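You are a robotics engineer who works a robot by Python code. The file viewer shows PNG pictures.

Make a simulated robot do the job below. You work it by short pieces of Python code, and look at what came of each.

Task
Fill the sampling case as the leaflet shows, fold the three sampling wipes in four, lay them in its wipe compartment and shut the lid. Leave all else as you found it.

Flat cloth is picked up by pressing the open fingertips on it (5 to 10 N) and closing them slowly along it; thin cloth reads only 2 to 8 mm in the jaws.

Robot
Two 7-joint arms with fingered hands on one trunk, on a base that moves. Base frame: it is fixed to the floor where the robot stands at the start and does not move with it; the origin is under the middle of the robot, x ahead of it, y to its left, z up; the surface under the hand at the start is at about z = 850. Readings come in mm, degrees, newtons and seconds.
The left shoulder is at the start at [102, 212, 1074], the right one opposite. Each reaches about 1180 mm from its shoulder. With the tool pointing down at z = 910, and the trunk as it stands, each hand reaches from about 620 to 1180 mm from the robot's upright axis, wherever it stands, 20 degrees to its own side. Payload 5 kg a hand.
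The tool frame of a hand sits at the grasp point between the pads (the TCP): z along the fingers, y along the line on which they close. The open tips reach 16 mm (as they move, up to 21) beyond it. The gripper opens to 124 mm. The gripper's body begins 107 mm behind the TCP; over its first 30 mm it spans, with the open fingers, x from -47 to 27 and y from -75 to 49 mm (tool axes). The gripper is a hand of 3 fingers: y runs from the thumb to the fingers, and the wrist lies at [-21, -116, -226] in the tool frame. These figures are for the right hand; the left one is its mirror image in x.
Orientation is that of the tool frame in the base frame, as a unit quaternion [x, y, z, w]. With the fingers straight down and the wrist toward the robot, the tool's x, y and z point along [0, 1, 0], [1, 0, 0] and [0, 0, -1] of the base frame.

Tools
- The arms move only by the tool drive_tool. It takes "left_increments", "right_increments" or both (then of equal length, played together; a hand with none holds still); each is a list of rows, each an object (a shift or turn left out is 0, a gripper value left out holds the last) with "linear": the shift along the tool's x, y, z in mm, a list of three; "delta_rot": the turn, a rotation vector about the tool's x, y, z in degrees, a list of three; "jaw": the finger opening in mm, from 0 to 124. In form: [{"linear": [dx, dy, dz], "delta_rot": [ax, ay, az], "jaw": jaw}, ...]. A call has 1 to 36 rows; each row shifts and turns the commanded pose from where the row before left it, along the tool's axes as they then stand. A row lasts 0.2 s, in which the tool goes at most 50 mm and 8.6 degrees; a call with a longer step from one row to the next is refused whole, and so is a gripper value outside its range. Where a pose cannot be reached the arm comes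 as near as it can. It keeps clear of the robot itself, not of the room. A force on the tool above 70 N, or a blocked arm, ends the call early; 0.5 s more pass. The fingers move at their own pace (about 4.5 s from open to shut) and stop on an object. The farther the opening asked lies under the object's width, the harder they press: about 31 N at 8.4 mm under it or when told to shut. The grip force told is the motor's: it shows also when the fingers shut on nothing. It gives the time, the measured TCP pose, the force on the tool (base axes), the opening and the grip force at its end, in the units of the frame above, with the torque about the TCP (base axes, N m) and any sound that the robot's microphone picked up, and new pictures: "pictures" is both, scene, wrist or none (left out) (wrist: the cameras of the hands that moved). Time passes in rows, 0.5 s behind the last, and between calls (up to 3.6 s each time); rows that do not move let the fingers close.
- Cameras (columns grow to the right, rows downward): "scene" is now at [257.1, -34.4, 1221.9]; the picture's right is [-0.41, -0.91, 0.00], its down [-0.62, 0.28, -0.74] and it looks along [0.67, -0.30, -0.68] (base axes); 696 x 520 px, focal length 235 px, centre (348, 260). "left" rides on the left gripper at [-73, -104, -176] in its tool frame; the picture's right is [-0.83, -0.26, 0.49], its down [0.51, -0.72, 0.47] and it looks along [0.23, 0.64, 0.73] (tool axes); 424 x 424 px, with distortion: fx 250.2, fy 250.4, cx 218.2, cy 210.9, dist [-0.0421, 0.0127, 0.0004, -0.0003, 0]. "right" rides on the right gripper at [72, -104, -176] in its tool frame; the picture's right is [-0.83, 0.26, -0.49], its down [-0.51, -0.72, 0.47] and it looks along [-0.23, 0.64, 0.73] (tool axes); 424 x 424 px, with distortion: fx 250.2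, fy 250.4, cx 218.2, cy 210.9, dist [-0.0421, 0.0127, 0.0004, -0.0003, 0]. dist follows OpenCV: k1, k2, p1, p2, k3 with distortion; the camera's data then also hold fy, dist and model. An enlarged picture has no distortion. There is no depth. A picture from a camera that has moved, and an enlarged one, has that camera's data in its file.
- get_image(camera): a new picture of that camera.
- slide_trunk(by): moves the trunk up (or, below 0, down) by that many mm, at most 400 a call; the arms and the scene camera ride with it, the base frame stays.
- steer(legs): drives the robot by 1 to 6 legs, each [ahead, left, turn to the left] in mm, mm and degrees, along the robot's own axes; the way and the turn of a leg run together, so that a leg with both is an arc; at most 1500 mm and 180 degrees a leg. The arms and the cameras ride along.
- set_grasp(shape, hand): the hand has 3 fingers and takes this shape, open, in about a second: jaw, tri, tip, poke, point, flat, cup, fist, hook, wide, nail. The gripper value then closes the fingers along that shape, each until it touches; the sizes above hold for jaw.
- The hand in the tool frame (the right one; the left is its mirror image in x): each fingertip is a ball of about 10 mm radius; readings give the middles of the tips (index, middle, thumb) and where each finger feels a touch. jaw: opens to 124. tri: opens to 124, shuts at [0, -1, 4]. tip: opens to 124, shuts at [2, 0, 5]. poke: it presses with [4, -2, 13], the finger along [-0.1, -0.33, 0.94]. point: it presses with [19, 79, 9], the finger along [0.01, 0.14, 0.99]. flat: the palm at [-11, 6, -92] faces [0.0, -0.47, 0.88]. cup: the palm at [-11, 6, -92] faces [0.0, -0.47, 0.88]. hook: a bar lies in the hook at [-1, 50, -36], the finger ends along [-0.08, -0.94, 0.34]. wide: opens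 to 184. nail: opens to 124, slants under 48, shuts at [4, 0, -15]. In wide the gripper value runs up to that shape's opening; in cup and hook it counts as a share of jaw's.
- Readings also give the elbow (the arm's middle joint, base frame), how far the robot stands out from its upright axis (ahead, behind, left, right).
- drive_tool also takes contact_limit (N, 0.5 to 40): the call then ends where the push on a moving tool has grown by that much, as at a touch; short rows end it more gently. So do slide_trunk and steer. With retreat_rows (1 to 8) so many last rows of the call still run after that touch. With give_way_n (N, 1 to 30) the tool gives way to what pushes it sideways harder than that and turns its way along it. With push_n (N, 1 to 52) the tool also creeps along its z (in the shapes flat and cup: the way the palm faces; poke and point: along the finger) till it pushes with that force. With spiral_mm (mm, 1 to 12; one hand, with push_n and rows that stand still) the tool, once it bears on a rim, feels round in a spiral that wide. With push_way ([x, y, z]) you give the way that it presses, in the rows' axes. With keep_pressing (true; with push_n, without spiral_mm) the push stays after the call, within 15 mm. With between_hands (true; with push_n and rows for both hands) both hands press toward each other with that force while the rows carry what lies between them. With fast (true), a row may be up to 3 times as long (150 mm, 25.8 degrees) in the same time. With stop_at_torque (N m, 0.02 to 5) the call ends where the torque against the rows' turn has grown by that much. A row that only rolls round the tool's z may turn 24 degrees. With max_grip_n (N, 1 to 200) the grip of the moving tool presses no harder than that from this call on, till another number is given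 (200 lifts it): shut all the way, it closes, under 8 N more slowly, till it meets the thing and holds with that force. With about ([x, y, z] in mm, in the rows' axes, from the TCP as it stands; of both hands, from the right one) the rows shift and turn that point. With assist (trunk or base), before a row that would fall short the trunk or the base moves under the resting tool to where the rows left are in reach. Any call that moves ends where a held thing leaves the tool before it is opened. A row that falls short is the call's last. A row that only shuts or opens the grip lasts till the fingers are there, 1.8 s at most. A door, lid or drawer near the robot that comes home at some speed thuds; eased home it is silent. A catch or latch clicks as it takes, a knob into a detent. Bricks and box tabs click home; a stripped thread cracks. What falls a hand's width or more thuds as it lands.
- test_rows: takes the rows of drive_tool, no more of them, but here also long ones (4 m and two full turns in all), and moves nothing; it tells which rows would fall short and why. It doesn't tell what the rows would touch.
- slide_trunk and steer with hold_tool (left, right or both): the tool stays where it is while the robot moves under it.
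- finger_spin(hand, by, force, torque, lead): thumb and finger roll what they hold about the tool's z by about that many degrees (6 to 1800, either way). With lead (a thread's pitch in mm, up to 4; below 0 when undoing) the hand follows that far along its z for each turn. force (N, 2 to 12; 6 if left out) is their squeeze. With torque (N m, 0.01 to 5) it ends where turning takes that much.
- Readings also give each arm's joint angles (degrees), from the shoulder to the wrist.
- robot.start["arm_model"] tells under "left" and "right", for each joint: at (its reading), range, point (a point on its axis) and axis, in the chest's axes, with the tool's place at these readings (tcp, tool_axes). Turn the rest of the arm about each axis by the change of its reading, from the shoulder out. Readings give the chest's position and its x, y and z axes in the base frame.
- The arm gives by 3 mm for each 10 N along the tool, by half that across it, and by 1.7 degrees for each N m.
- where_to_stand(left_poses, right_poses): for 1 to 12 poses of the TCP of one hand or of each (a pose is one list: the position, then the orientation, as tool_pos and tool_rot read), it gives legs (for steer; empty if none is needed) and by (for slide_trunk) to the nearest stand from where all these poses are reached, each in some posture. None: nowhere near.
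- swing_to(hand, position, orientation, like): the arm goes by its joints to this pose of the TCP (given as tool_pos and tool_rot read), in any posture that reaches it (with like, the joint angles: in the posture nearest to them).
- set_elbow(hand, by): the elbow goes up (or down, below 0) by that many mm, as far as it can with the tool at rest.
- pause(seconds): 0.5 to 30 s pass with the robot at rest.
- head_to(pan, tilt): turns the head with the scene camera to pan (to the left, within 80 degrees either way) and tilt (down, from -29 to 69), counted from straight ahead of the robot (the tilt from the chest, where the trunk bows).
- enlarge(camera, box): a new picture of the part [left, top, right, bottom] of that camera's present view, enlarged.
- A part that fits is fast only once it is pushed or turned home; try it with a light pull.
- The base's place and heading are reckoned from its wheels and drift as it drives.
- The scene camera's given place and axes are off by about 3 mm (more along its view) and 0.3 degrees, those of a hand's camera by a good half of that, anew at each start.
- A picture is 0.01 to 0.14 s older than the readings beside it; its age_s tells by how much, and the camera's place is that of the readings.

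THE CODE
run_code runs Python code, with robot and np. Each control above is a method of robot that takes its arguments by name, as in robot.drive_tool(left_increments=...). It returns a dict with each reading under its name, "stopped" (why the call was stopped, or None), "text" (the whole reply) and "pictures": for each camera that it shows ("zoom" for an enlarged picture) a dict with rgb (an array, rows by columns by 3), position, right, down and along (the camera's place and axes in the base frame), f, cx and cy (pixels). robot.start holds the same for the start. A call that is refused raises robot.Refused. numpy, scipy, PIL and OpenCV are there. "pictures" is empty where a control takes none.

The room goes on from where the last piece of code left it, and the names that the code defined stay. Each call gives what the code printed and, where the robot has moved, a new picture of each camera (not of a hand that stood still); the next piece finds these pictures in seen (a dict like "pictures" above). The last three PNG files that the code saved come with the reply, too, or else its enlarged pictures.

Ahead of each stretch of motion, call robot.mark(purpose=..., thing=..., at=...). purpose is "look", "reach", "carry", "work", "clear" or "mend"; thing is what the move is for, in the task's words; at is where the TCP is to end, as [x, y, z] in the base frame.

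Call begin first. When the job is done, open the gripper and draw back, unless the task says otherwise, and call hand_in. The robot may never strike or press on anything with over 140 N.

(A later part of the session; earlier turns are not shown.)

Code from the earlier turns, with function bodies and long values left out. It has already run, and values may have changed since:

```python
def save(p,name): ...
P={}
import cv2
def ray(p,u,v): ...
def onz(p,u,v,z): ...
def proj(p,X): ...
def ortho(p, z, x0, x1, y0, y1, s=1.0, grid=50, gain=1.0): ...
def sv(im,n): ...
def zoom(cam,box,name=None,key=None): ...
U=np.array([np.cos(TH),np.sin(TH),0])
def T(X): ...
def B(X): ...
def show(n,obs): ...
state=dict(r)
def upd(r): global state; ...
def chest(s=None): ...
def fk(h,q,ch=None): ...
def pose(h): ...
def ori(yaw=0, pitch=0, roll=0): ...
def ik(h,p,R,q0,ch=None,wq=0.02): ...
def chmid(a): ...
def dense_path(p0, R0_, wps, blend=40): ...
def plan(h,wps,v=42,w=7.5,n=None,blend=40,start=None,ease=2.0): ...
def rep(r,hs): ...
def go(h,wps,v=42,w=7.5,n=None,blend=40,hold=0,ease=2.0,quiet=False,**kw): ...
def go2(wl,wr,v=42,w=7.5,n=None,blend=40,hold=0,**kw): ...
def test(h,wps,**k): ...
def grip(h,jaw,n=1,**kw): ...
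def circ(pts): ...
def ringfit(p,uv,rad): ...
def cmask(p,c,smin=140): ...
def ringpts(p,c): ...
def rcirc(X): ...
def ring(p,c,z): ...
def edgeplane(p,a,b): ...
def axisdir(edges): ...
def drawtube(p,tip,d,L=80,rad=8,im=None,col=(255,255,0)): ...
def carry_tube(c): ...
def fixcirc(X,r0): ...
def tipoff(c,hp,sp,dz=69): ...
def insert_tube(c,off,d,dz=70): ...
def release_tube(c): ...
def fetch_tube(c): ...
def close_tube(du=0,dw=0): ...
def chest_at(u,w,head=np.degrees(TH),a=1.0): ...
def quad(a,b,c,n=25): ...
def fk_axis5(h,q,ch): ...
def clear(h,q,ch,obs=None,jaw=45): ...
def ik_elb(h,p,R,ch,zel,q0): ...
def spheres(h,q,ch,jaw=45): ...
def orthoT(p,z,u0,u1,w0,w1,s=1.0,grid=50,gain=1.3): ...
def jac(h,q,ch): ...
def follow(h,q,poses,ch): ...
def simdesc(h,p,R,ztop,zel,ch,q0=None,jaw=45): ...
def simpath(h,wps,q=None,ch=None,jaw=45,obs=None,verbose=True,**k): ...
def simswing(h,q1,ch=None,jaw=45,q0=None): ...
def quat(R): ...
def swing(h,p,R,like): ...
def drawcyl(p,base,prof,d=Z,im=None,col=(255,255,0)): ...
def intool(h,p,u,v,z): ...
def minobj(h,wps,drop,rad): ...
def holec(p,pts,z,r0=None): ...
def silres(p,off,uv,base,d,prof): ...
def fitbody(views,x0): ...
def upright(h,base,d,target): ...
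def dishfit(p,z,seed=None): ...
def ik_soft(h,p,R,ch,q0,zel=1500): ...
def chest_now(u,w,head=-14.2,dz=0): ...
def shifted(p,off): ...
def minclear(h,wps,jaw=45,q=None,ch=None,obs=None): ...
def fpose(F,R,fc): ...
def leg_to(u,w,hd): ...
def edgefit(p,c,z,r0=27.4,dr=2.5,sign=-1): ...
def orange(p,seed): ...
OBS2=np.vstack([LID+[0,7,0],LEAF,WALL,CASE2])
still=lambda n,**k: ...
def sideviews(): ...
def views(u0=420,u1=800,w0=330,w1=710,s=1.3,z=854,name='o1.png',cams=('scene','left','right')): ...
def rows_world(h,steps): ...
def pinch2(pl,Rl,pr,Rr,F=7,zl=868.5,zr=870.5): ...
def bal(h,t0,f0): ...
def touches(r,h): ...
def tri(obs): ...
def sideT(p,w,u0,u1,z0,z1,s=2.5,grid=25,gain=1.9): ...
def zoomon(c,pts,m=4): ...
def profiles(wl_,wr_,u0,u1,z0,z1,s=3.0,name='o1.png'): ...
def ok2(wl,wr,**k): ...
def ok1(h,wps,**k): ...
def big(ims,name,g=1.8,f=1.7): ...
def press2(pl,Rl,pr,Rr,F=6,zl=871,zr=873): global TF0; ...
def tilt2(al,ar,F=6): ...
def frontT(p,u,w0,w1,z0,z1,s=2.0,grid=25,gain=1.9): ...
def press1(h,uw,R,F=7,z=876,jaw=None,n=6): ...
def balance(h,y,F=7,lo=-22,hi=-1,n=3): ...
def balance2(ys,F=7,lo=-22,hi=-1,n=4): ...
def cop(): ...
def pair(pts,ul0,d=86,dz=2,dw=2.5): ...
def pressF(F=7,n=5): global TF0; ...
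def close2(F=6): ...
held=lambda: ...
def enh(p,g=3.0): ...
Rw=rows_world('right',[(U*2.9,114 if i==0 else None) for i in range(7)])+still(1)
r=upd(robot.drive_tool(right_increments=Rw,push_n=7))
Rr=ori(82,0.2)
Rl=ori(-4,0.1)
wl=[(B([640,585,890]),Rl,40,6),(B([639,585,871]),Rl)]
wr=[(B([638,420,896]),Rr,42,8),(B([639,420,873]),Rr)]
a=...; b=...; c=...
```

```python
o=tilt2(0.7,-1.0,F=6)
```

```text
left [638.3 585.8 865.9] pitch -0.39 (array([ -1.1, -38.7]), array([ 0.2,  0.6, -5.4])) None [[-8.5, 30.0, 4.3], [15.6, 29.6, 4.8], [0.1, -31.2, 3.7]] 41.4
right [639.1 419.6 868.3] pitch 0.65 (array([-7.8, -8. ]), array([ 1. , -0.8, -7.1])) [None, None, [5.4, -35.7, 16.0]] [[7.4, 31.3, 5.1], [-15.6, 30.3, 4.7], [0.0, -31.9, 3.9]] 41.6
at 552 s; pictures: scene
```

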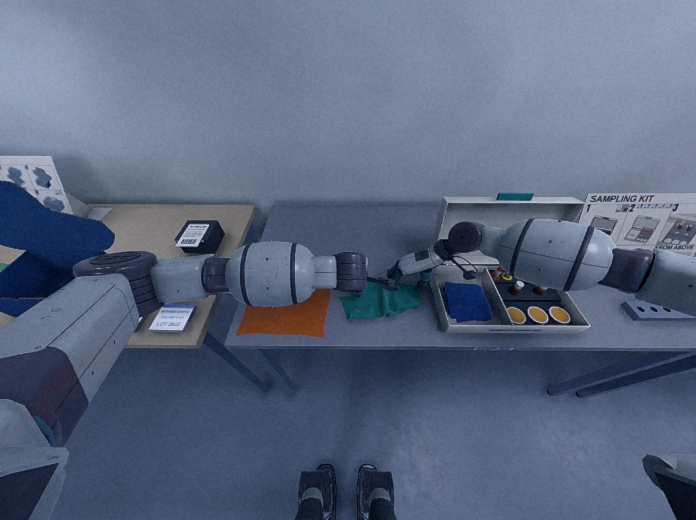

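```python
r=upd(robot.drive_tool(left_increments=[{'delta_rot':[0.7,0,0]},{'jaw':0.0}]+still(2),right_increments=[{'delta_rot':[0,0,0]},{'jaw':0.0}]+still(2),push_n=6,max_grip_n=25))
for h in ('left','right'): print(h,T(pose(h)[0]),state[h+'_grip_width'],state[h+'_grip_force'],state[h+'_fingertips'],r['stopped'])
go2([(B([636,588,925]),None)],[(B([637,418,927]),None)],v=16)
a=zoomon('left',[B([680,650,854]),B([680,380,854]),B([510,650,854]),B([600,400,920])]); b=zoomon('right',[B([680,650,854]),B([680,380,854]),B([510,380,854]),B([600,620,920])]); big([a,b],'o1.png')
c=zoomon('scene',[B([690,670,930]),B([500,350,854])]); sv(np.clip(c['rgb']*1.7,0,255).astype(np.uint8),'o2.png')
```

```text
left [638.7 585.5 865.6] 0.0 24.7 [[-9.4, 2.3, 5.1], [15.0, -1.3, 2.9], [1.0, -6.0, 3.6]] None
right [639.8 420.  868.8] 0.0 24.7 [[11.7, 9.2, 5.4], [-15.0, 0.9, 3.7], [2.9, -8.0, 3.5]] None
left T [636.4 587.7 923.1] F(T) [ 0.1  0.  -0.3] grip 0.0 3.4 q [ 75.  32. -88. 118.  28. -86.  84.] elb [ 469. 1055. 1167.]
right T [636.3 417.9 924. ] F(T) [ 0.1 -0.2 -0.3] grip 0.0 25.1 q [ 81.  62. -90. 107. 104. -47. -49.] elb [ 327.    7. 1266.]
   | left joints allow a turn about the tool's z of: [250.0, -90.0]
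   | right joints allow a turn about the tool's z of: [120.0, -150.0]
at 558 s; pictures: scene, right, left, o1.png, o2.png
```

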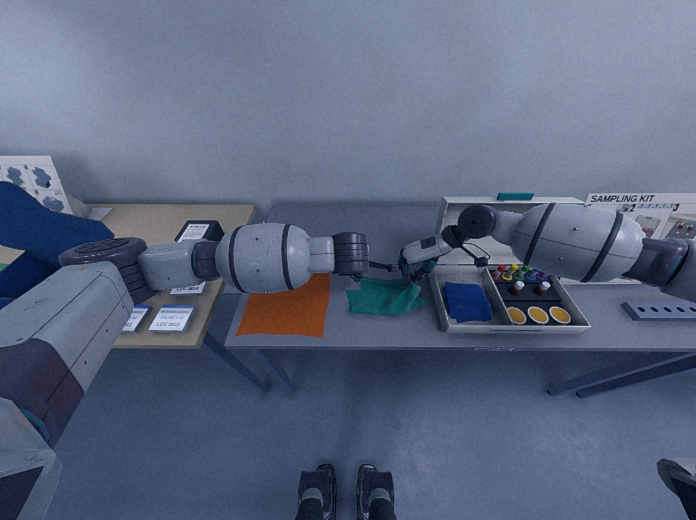

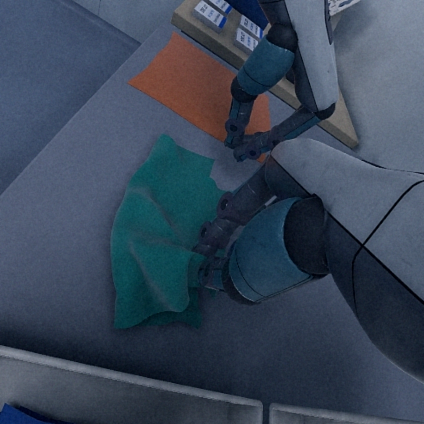

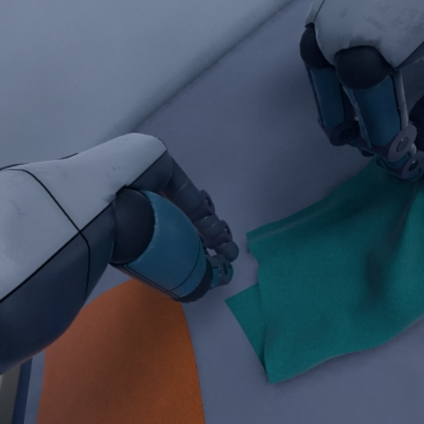

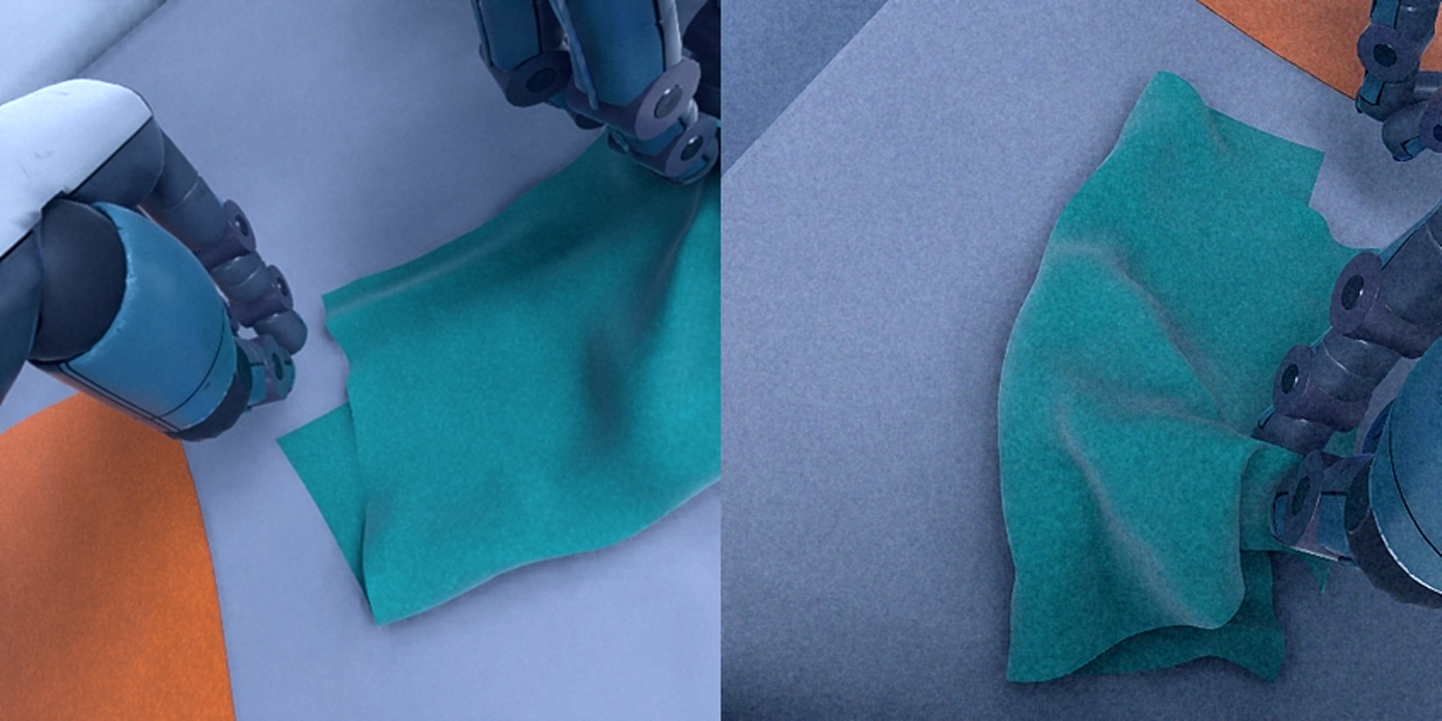

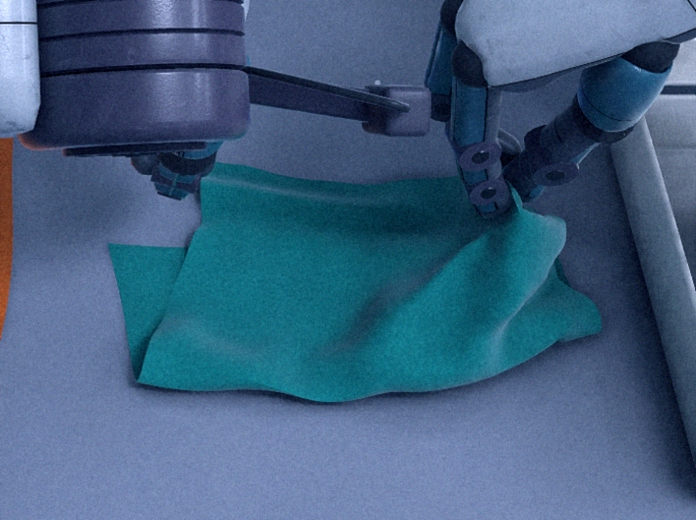

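```python
views(500,720,330,690,1.6,name='o3.png')
a=zoomon('left',[B([690,620,854]),B([590,620,854]),B([590,500,854]),B([690,500,854])]); b=zoomon('scene',[B([690,640,854]),B([590,500,854])]); P['a']=a;P['b']=b
sv(np.hstack([cv2.resize(np.clip(a['rgb']*2.2,0,255).astype(np.uint8),(520,520)),np.clip(b['rgb']*2.0,0,255).astype(np.uint8)]),'o1.png')
```

```text
at 562 s; pictures: o3.png, o1.png
```

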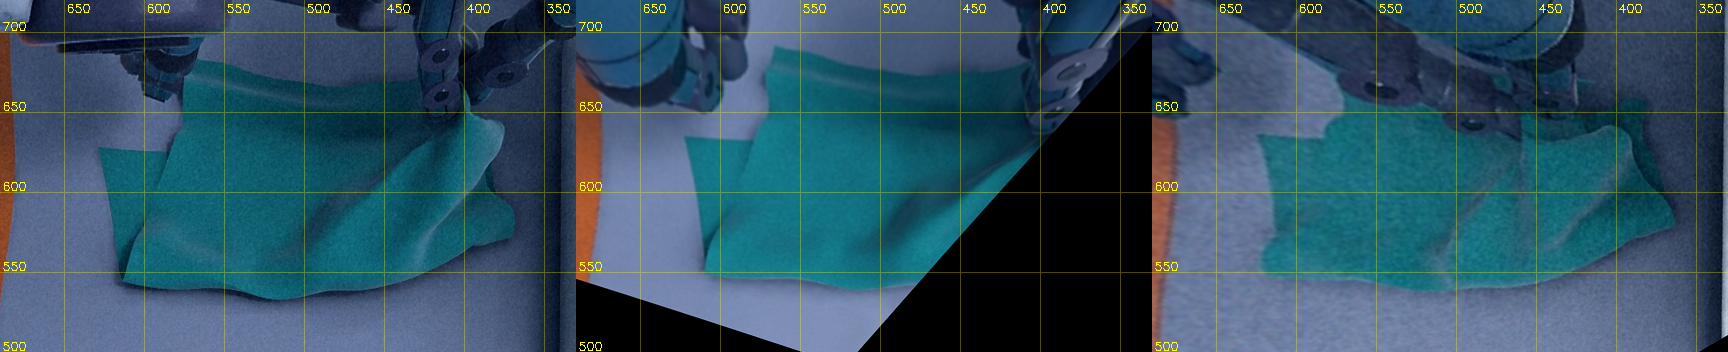

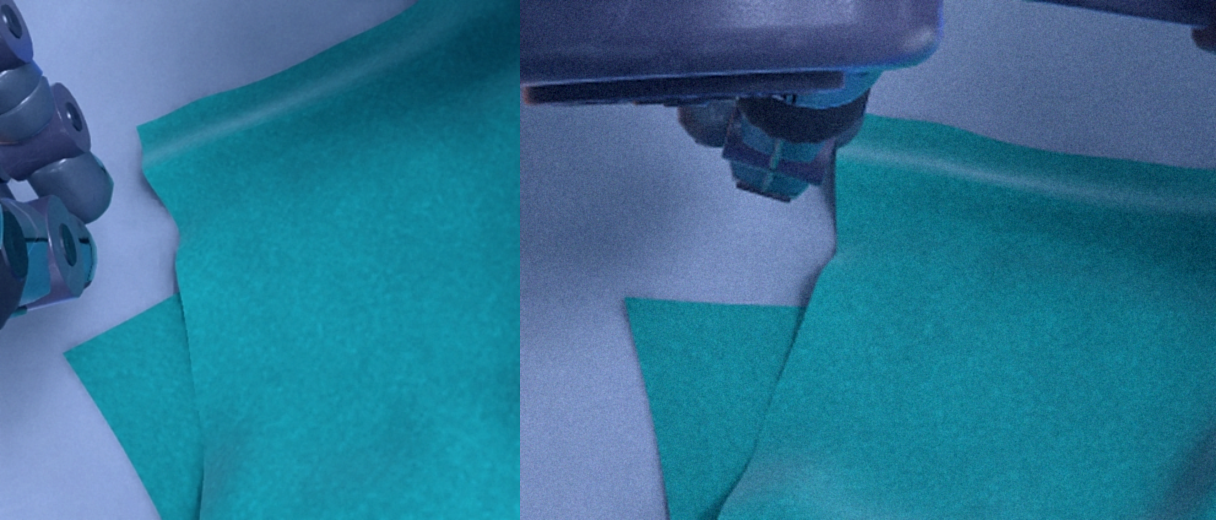

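```python
Rl=ori(-10,-0.9)
wl=[(B([648,550,895]),Rl,36,8),(B([649,546,871]),Rl)]
if ok1('left',wl,v=10):
    robot.mark(purpose='mend',thing='green sampling wipe (missed left corner)',at=B([649,546,866]).tolist())
    go('left',wl,v=11,hold=1)
    TF0['left']=(np.array(state['left_torque']),np.array(state['left_wrist_force']))
    r=upd(robot.drive_tool(left_increments=still(6),push_n=6)); rep(r,['left']); print(bal('left',*TF0['left']),touches(r,'left'),state['left_fingertips'])
    a=zoomon('left',[B([700,590,854]),B([600,590,854]),B([600,500,854]),B([700,500,854])]); big([a],'o1.png',g=2.2,f=2)
```

```text
left T [649.  545.7 871.1] F(T) [-0.  -0.2  0.7] grip 36.5 0.1 q [ 73.  27. -91. 111.  25. -79.  80.] elb [ 474. 1021. 1143.]
   | left joints allow a turn about the tool's z of: [220.0, -70.0]
left T [649.5 545.7 865.5] F(T) [0.4 1.  7.3] grip 36.3 0.1 q [ 72.  27. -91. 111.  24. -78.  80.] elb [ 472. 1021. 1139.]
   | left_mean force: [0.2, 0.0, 3.98]
   | left_touch: [[-13.4, 28.0, 15.5], -, -]
   | right_mean force: [0.04, -0.51, 0.27]
   | left joints allow a turn about the tool's z of: [220.0, -70.0]
(array([-12.6,  27. ]), array([ 1.3,  0.1, -6.6])) [[-13.4, 28.0, 15.5], None, None] [[-7.9, 26.9, 5.4], [15.5, 27.9, 5.2], [0.0, -29.3, 3.6]]
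at 570 s; pictures: scene, left, o1.png
```

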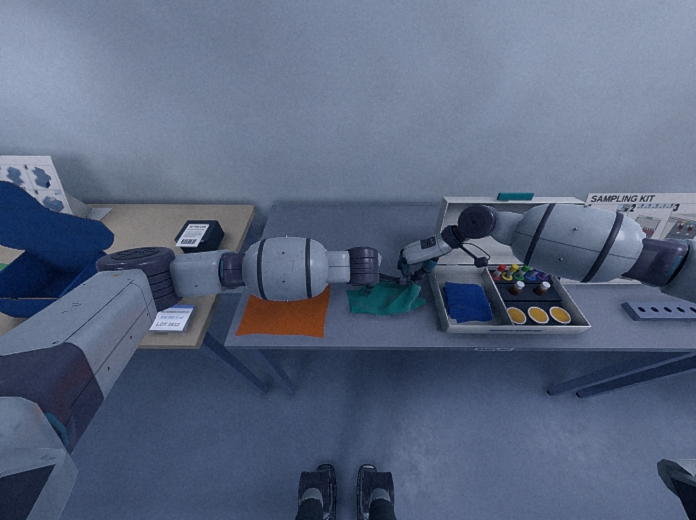

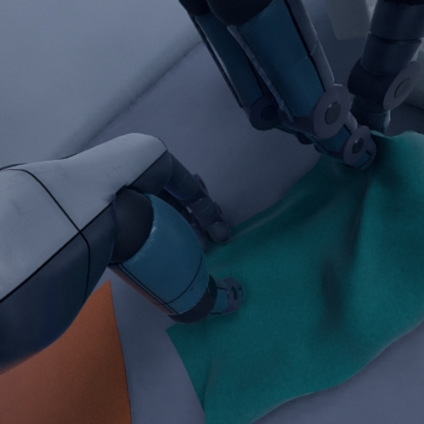

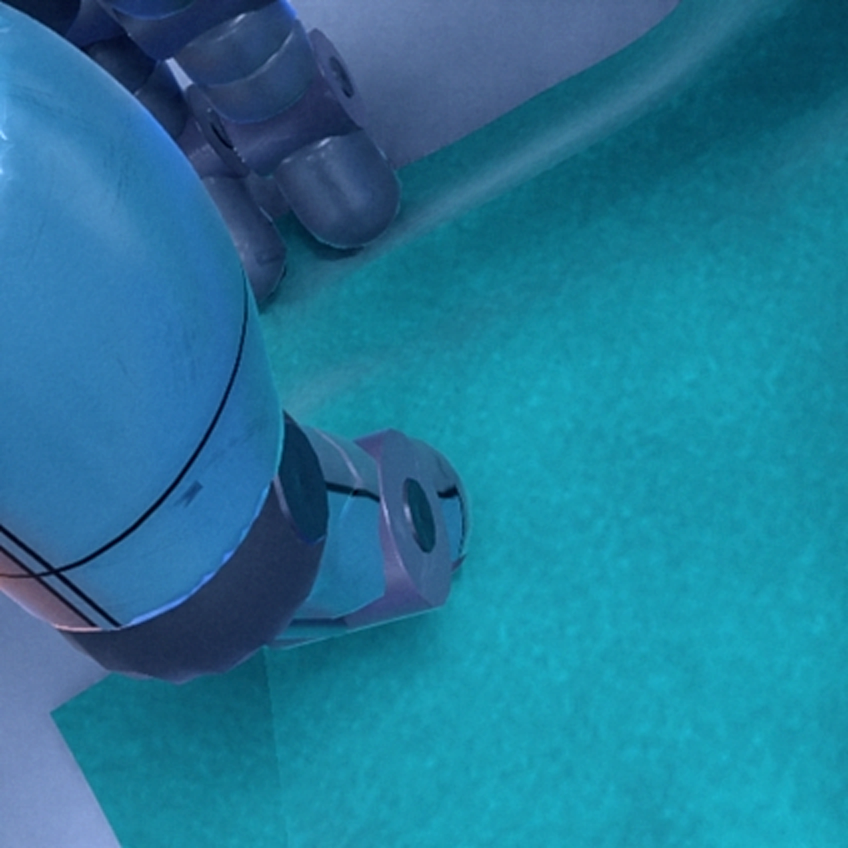

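```python
r=upd(robot.drive_tool(left_increments=[{'delta_rot':[-0.7,0,0]}]+still(2),push_n=6)); b=bal('left',*TF0['left']); print(b,touches(r,'left'))
y=b[0][1]; a=float(np.clip((-8-y)/50,-0.6,0.6))
r=upd(robot.drive_tool(left_increments=[{'delta_rot':[a,0,0]},{'jaw':0.0}]+still(2),push_n=6,max_grip_n=25)); print(a,state['left_grip_force'],state['left_fingertips'])
go('left',[(B([645,552,915]),None)],v=16)
a=zoomon('left',[B([680,650,854]),B([680,380,854]),B([510,650,854]),B([600,400,920])]); b=zoomon('right',[B([680,650,854]),B([680,380,854]),B([510,380,854]),B([600,620,920])]); big([a,b],'o1.png')
c=zoomon('scene',[B([690,670,930]),B([500,350,854])]); sv(np.clip(c['rgb']*1.7,0,255).astype(np.uint8),'o2.png')
```

```text
(array([-1.6, -0.2]), array([-0. ,  0.3, -5.5])) [None, None, [-4.6, -33.1, 15.8]]
-0.156 25.0 [[-8.3, 3.2, 5.1], [15.6, 2.0, 4.8], [3.8, -10.4, 3.4]]
left T [644.4 553.7 912.2] F(T) [-0.1 -0.4  0.4] grip 0.0 24.9 q [ 75.  29. -89. 116.  27. -82.  80.] elb [ 477. 1033. 1158.]
   | left joints allow a turn about the tool's z of: [240.0, -90.0]
at 580 s; pictures: scene, left, o1.png, o2.png
```

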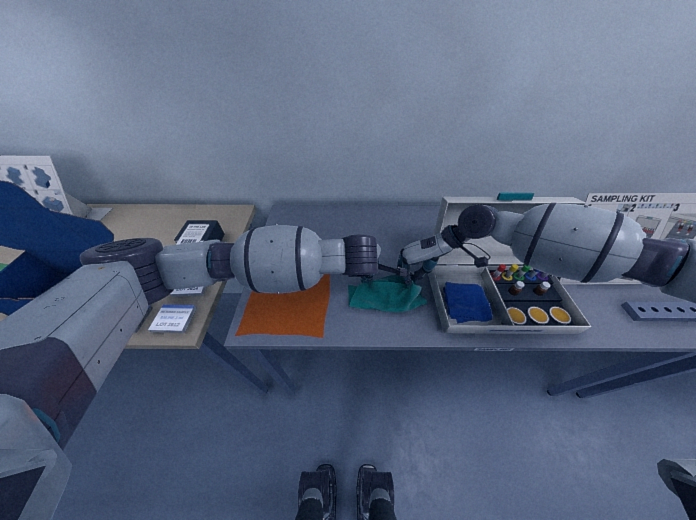

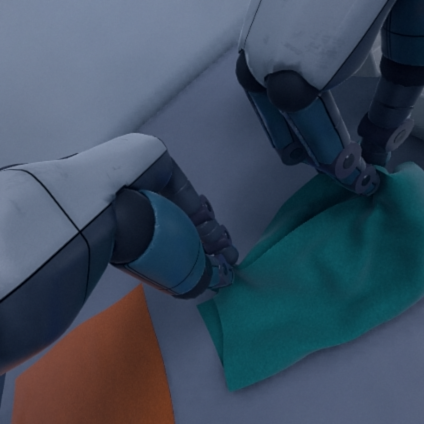

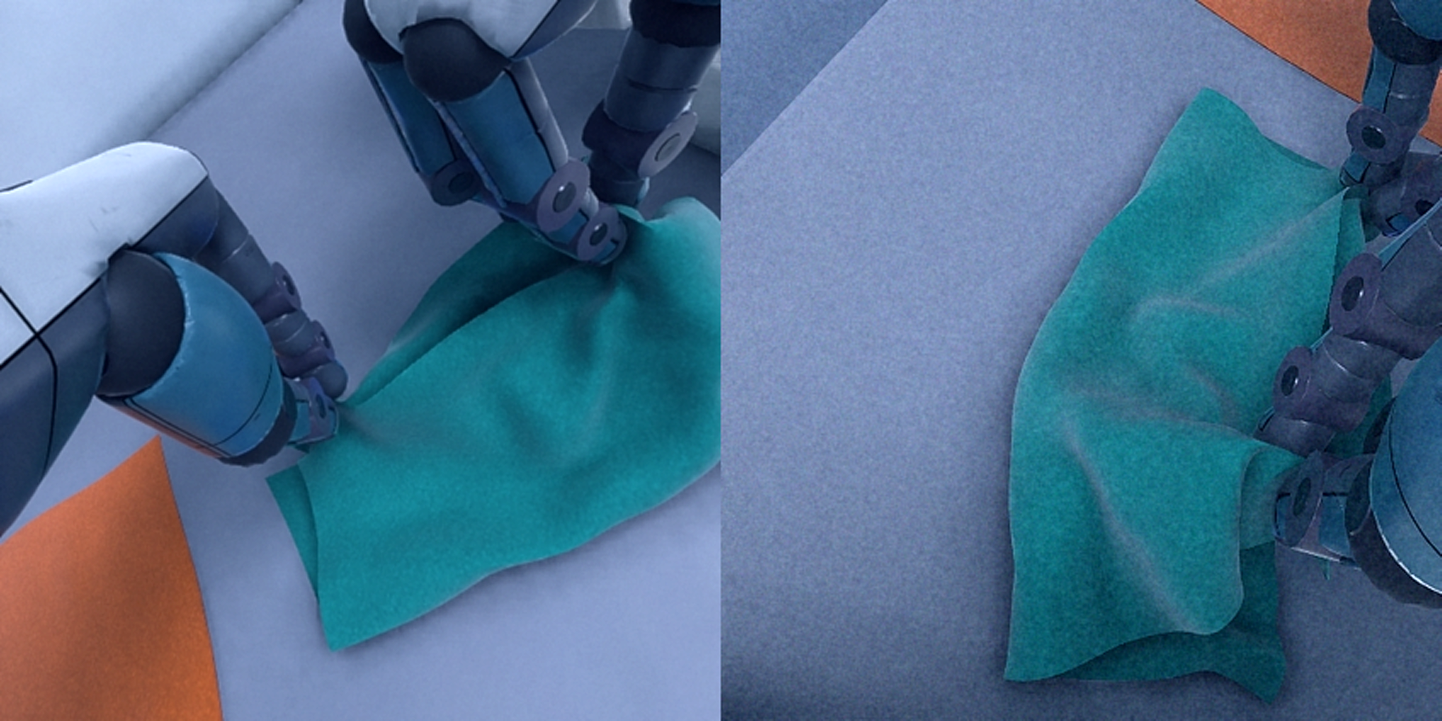

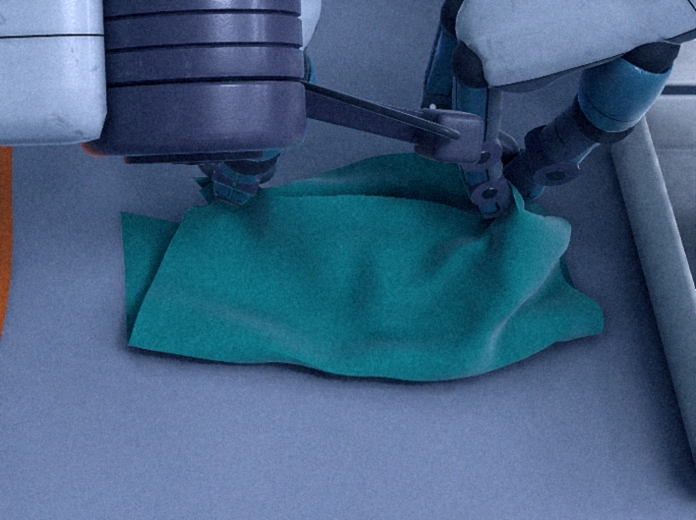

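```python
Rl=ori(-8,0); Rr=ori(85,0)
wl=[(B([640,595,990]),Rl,None,40),(B([690,610,1108]),Rl)]; wr=[(B([636,438,1005]),Rr,None,40),(B([690,448,1126]),Rr)]
c=minclear('right',wr,jaw=5,obs=OBS2)
if c>15 and ok2(wl,wr,v=28):
    robot.mark(purpose='work',thing='green sampling wipe (shake out and fold in half)',at=B([690,529,1117]).tolist())
    go2(wl,wr,v=28,hold=3)
    a=zoomon('left',[B([690,650,1100]),B([690,370,850]),B([690,650,850]),B([690,400,1100])]); b=zoomon('right',[B([690,370,1100]),B([690,370,850]),B([690,640,850])]); big([a,b],'o1.png'); P['hl']=a; P['hr']=b
    c=zoomon('scene',[B([690,660,1130]),B([690,350,1130]),B([640,370,850]),B([640,660,850])]); P['hang']=c; sv(np.clip(c['rgb']*1.6,0,255).astype(np.uint8),'o2.png')
    sv(frontT(c,683,340,680,830,1150,2.0),'o3.png')
```

```text
min clear ('ttip', 54) at [636. 418. 928.] end q [ 96.  57. -83. 105. 111. -64. -43.]
left T [ 689.8  608.3 1108.8] F(T) [-0.  -6.1  0.6] grip 0.0 25.6 q [ 88.  35. -77. 120.  46. -89.  72.] elb [ 493. 1077. 1264.]
right T [ 688.7  450.4 1126.6] F(T) [ 0.   5.7 -0.1] grip 0.0 24.8 q [ 95.  57. -82. 105. 111. -64. -42.] elb [ 377.   31. 1329.]
   | left_mean force: [-1.52, -6.17, 0.53]
   | right_mean force: [1.51, 5.55, -0.06]
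   | left joints allow a turn about the tool's z of: [230.0, -100.0]
   | right joints allow a turn about the tool's z of: [190.0, -150.0]
at 586 s; pictures: scene, right, left, o1.png, o2.png, o3.png
```

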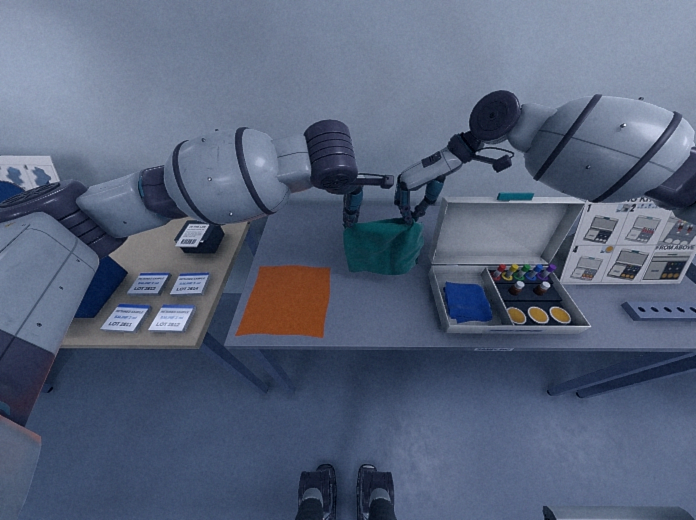

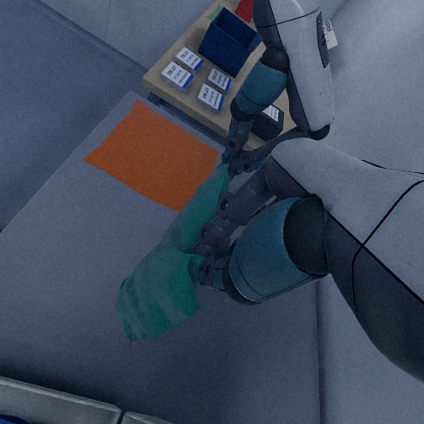

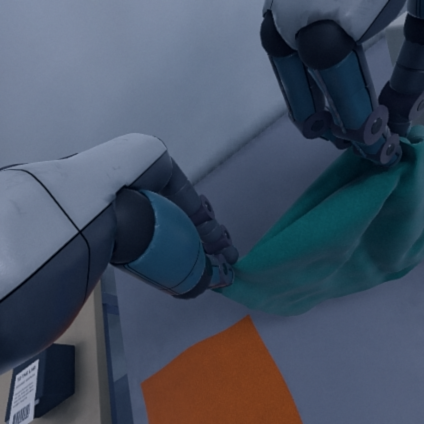

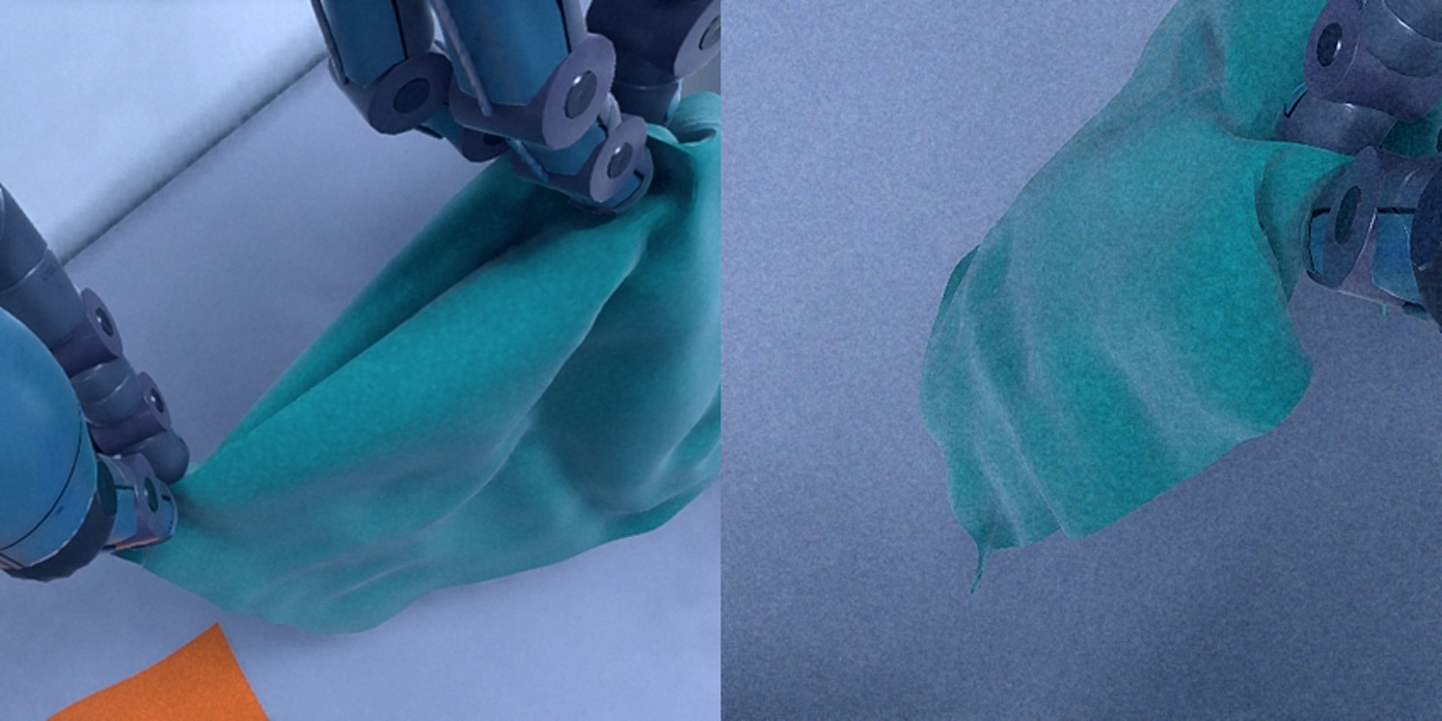

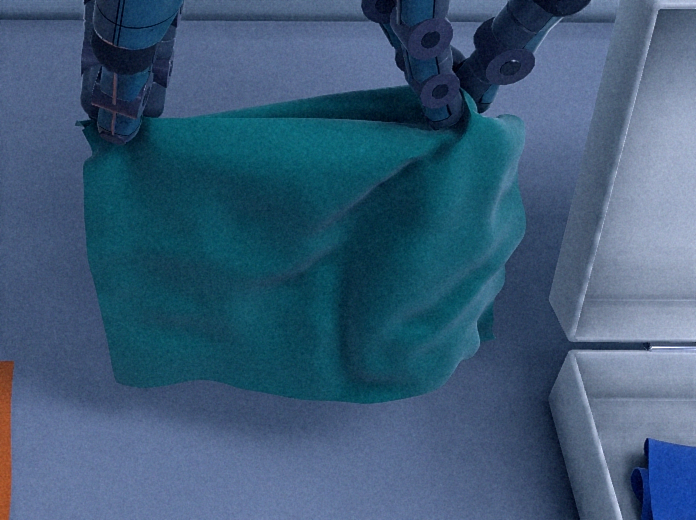

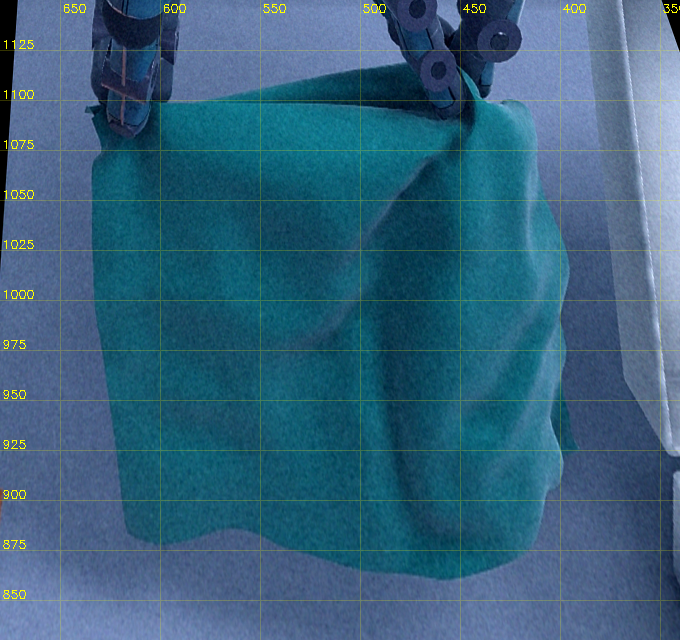

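```python
s=P['hang']
print('right corner',tri([(P['hr'],(251/1.7,595/1.7)),(s,(494,338))]))
for a in [(340,632),(380,622),(270,622),(230,610)]: print('left',a,tri([(P['hl'],(a[0]/1.7,a[1]/1.7)),(s,(118,382))]))
for a in [(200,390),(225,290),(235,500)]:
    for b in [(360,403),(430,392),(475,345)]:
        r_=tri([(P['hr'],(a[0]/1.7,a[1]/1.7)),(s,b)])
        if r_[1][0]<6: print(a,b,r_)
```

```text
right corner (array([677., 392., 931.]), [2.1, 2.1])
left (340, 632) (array([681., 613., 886.]), [2.2, 2.2])
left (380, 622) (array([676., 603., 889.]), [12.9, 12.9])
left (270, 622) (array([697., 629., 880.]), [16.1, 16.1])
left (230, 610) (array([704., 636., 886.]), [27.2, 27.2])
(200, 390) (430, 392) (array([642., 436., 927.]), [0.6, 0.6])
(200, 390) (475, 345) (array([636., 424., 979.]), [0.8, 0.8])
(225, 290) (360, 403) (array([640., 472., 915.]), [4.4, 4.4])
(235, 500) (430, 392) (array([671., 421., 885.]), [3.3, 3.3])
(235, 500) (475, 345) (array([661., 410., 945.]), [1.5, 1.5])
at 586 s; pictures: none, as the robot has not moved
```

```python
wl=[(B([672,607,1078]),Rl,None,20),(B([538,607,946]),Rl)]; wr=[(B([672,451,1084]),Rr,None,20),(B([538,451,953]),Rr)]
if ok2(wl,wr,v=20):
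    go2(wl,wr,v=20,hold=1)
    views(470,740,330,690,1.6,name='o3.png')
    a=zoomon('left',[B([700,650,854]),B([700,380,854]),B([530,620,950]),B([540,450,950])]); b=zoomon('right',[B([700,650,854]),B([700,380,854]),B([500,380,854]),B([540,620,950])]); big([a,b],'o1.png')
    c=zoomon('scene',[B([710,670,860]),B([490,350,854]),B([540,620,970])]); sv(np.clip(c['rgb']*1.7,0,255).astype(np.uint8),'o2.png')
```

```text
left T [538.1 607.5 945.4] F(T) [-0.2 -4.6 -0.1] grip 0.0 24.5 q [ 73.  36. -90. 133.  24. -92.  87.] elb [ 447. 1086. 1162.]
right T [539.2 449.4 953.4] F(T) [0.1 3.8 0.5] grip 0.0 25.3 q [ 82.  67. -91. 123.  94. -46. -38.] elb [ 293.  -14. 1280.]
   | left joints allow a turn about the tool's z of: [260.0, -70.0]
   | right joints allow a turn about the tool's z of: [160.0, -170.0]
at 594 s; pictures: scene, right, left, o3.png, o1.png, o2.png
```

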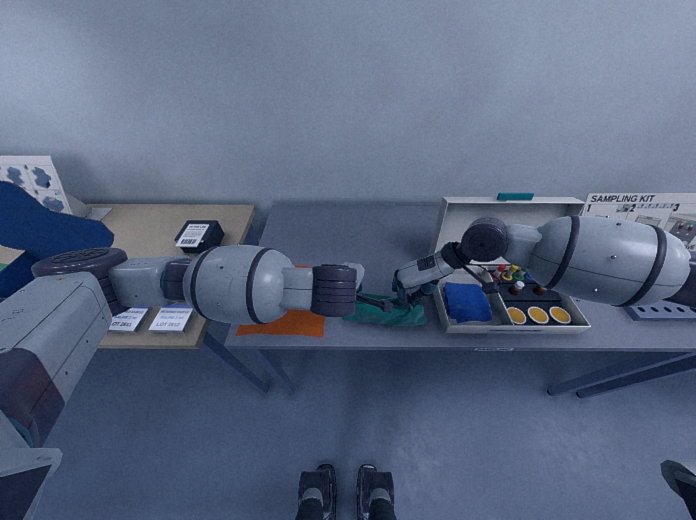

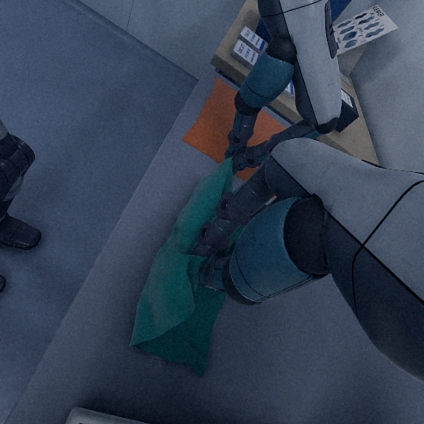

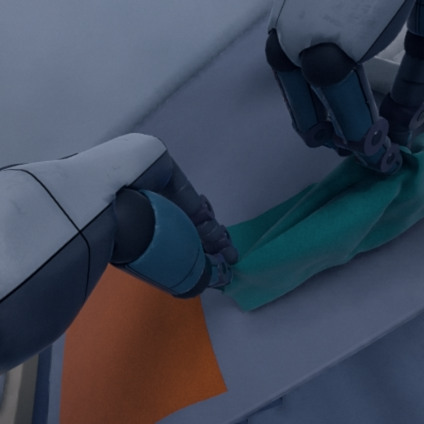

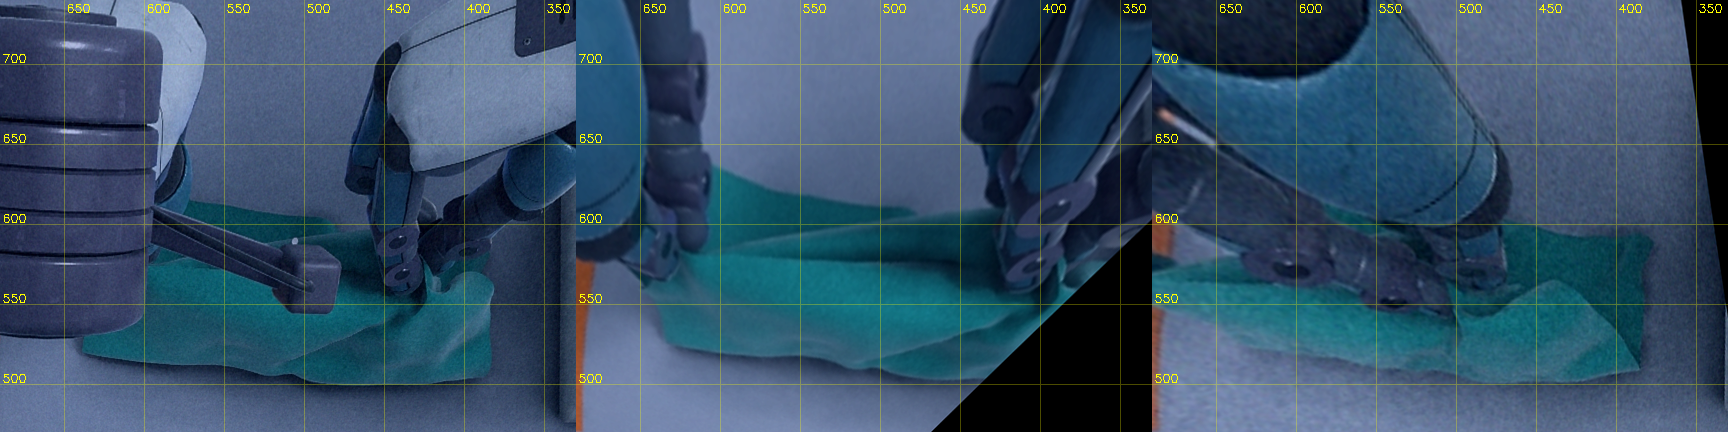

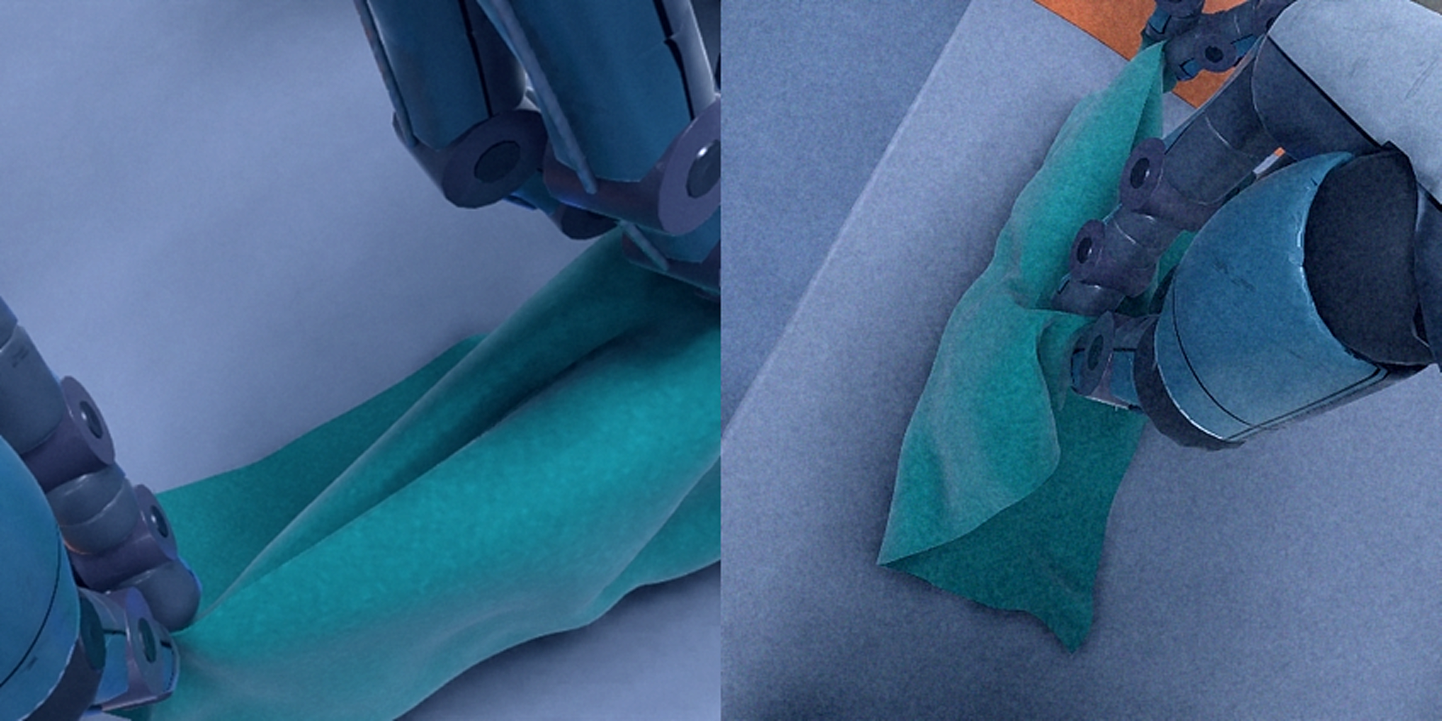

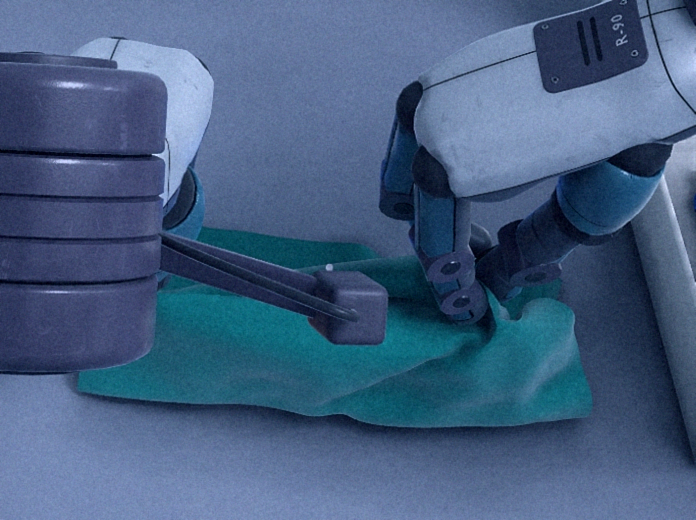

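```python
Rl=ori(-12,0); Rr=ori(80,0)
wl=[(B([528,606,938]),ori(-8,0),None,8),(B([590,606,936]),ori(-10,0),None,25),(B([630,605,900]),Rl,None,10),(B([618,605,874]),Rl)]
wr=[(B([512,454,936]),ori(85,0),None,8),(B([562,454,938]),ori(82,0),None,25),(B([596,454,902]),Rr,None,10),(B([586,454,877]),Rr)]
if ok2(wl,wr,v=16):
    go2(wl,wr,v=16,hold=1)
    views(470,740,330,690,1.6,name='o3.png')
    a=zoomon('left',[B([680,650,854]),B([660,380,854]),B([510,650,854]),B([540,450,900])]); b=zoomon('right',[B([660,650,854]),B([660,370,854]),B([480,370,854]),B([500,620,854])]); big([a,b],'o1.png')
    c=zoomon('scene',[B([690,670,860]),B([470,350,854]),B([540,620,900])]); sv(np.clip(c['rgb']*1.7,0,255).astype(np.uint8),'o2.png')
```

```text
left T [618.5 605.3 874.3] F(T) [-0.7 -3.3  0.5] grip 0.0 24.7 q [ 72.  36. -92. 119.  23. -76.  80.] elb [ 443. 1085. 1153.]
right T [586.5 453.2 877.4] F(T) [1.  2.8 0.4] grip 0.0 25.0 q [ 78.  61. -93. 113.  91. -41. -37.] elb [ 324.    9. 1246.]
   | left joints allow a turn about the tool's z of: [240.0, -90.0]
   | right joints allow a turn about the tool's z of: [120.0, -170.0]
at 602 s; pictures: scene, right, left, o3.png, o1.png, o2.png
```

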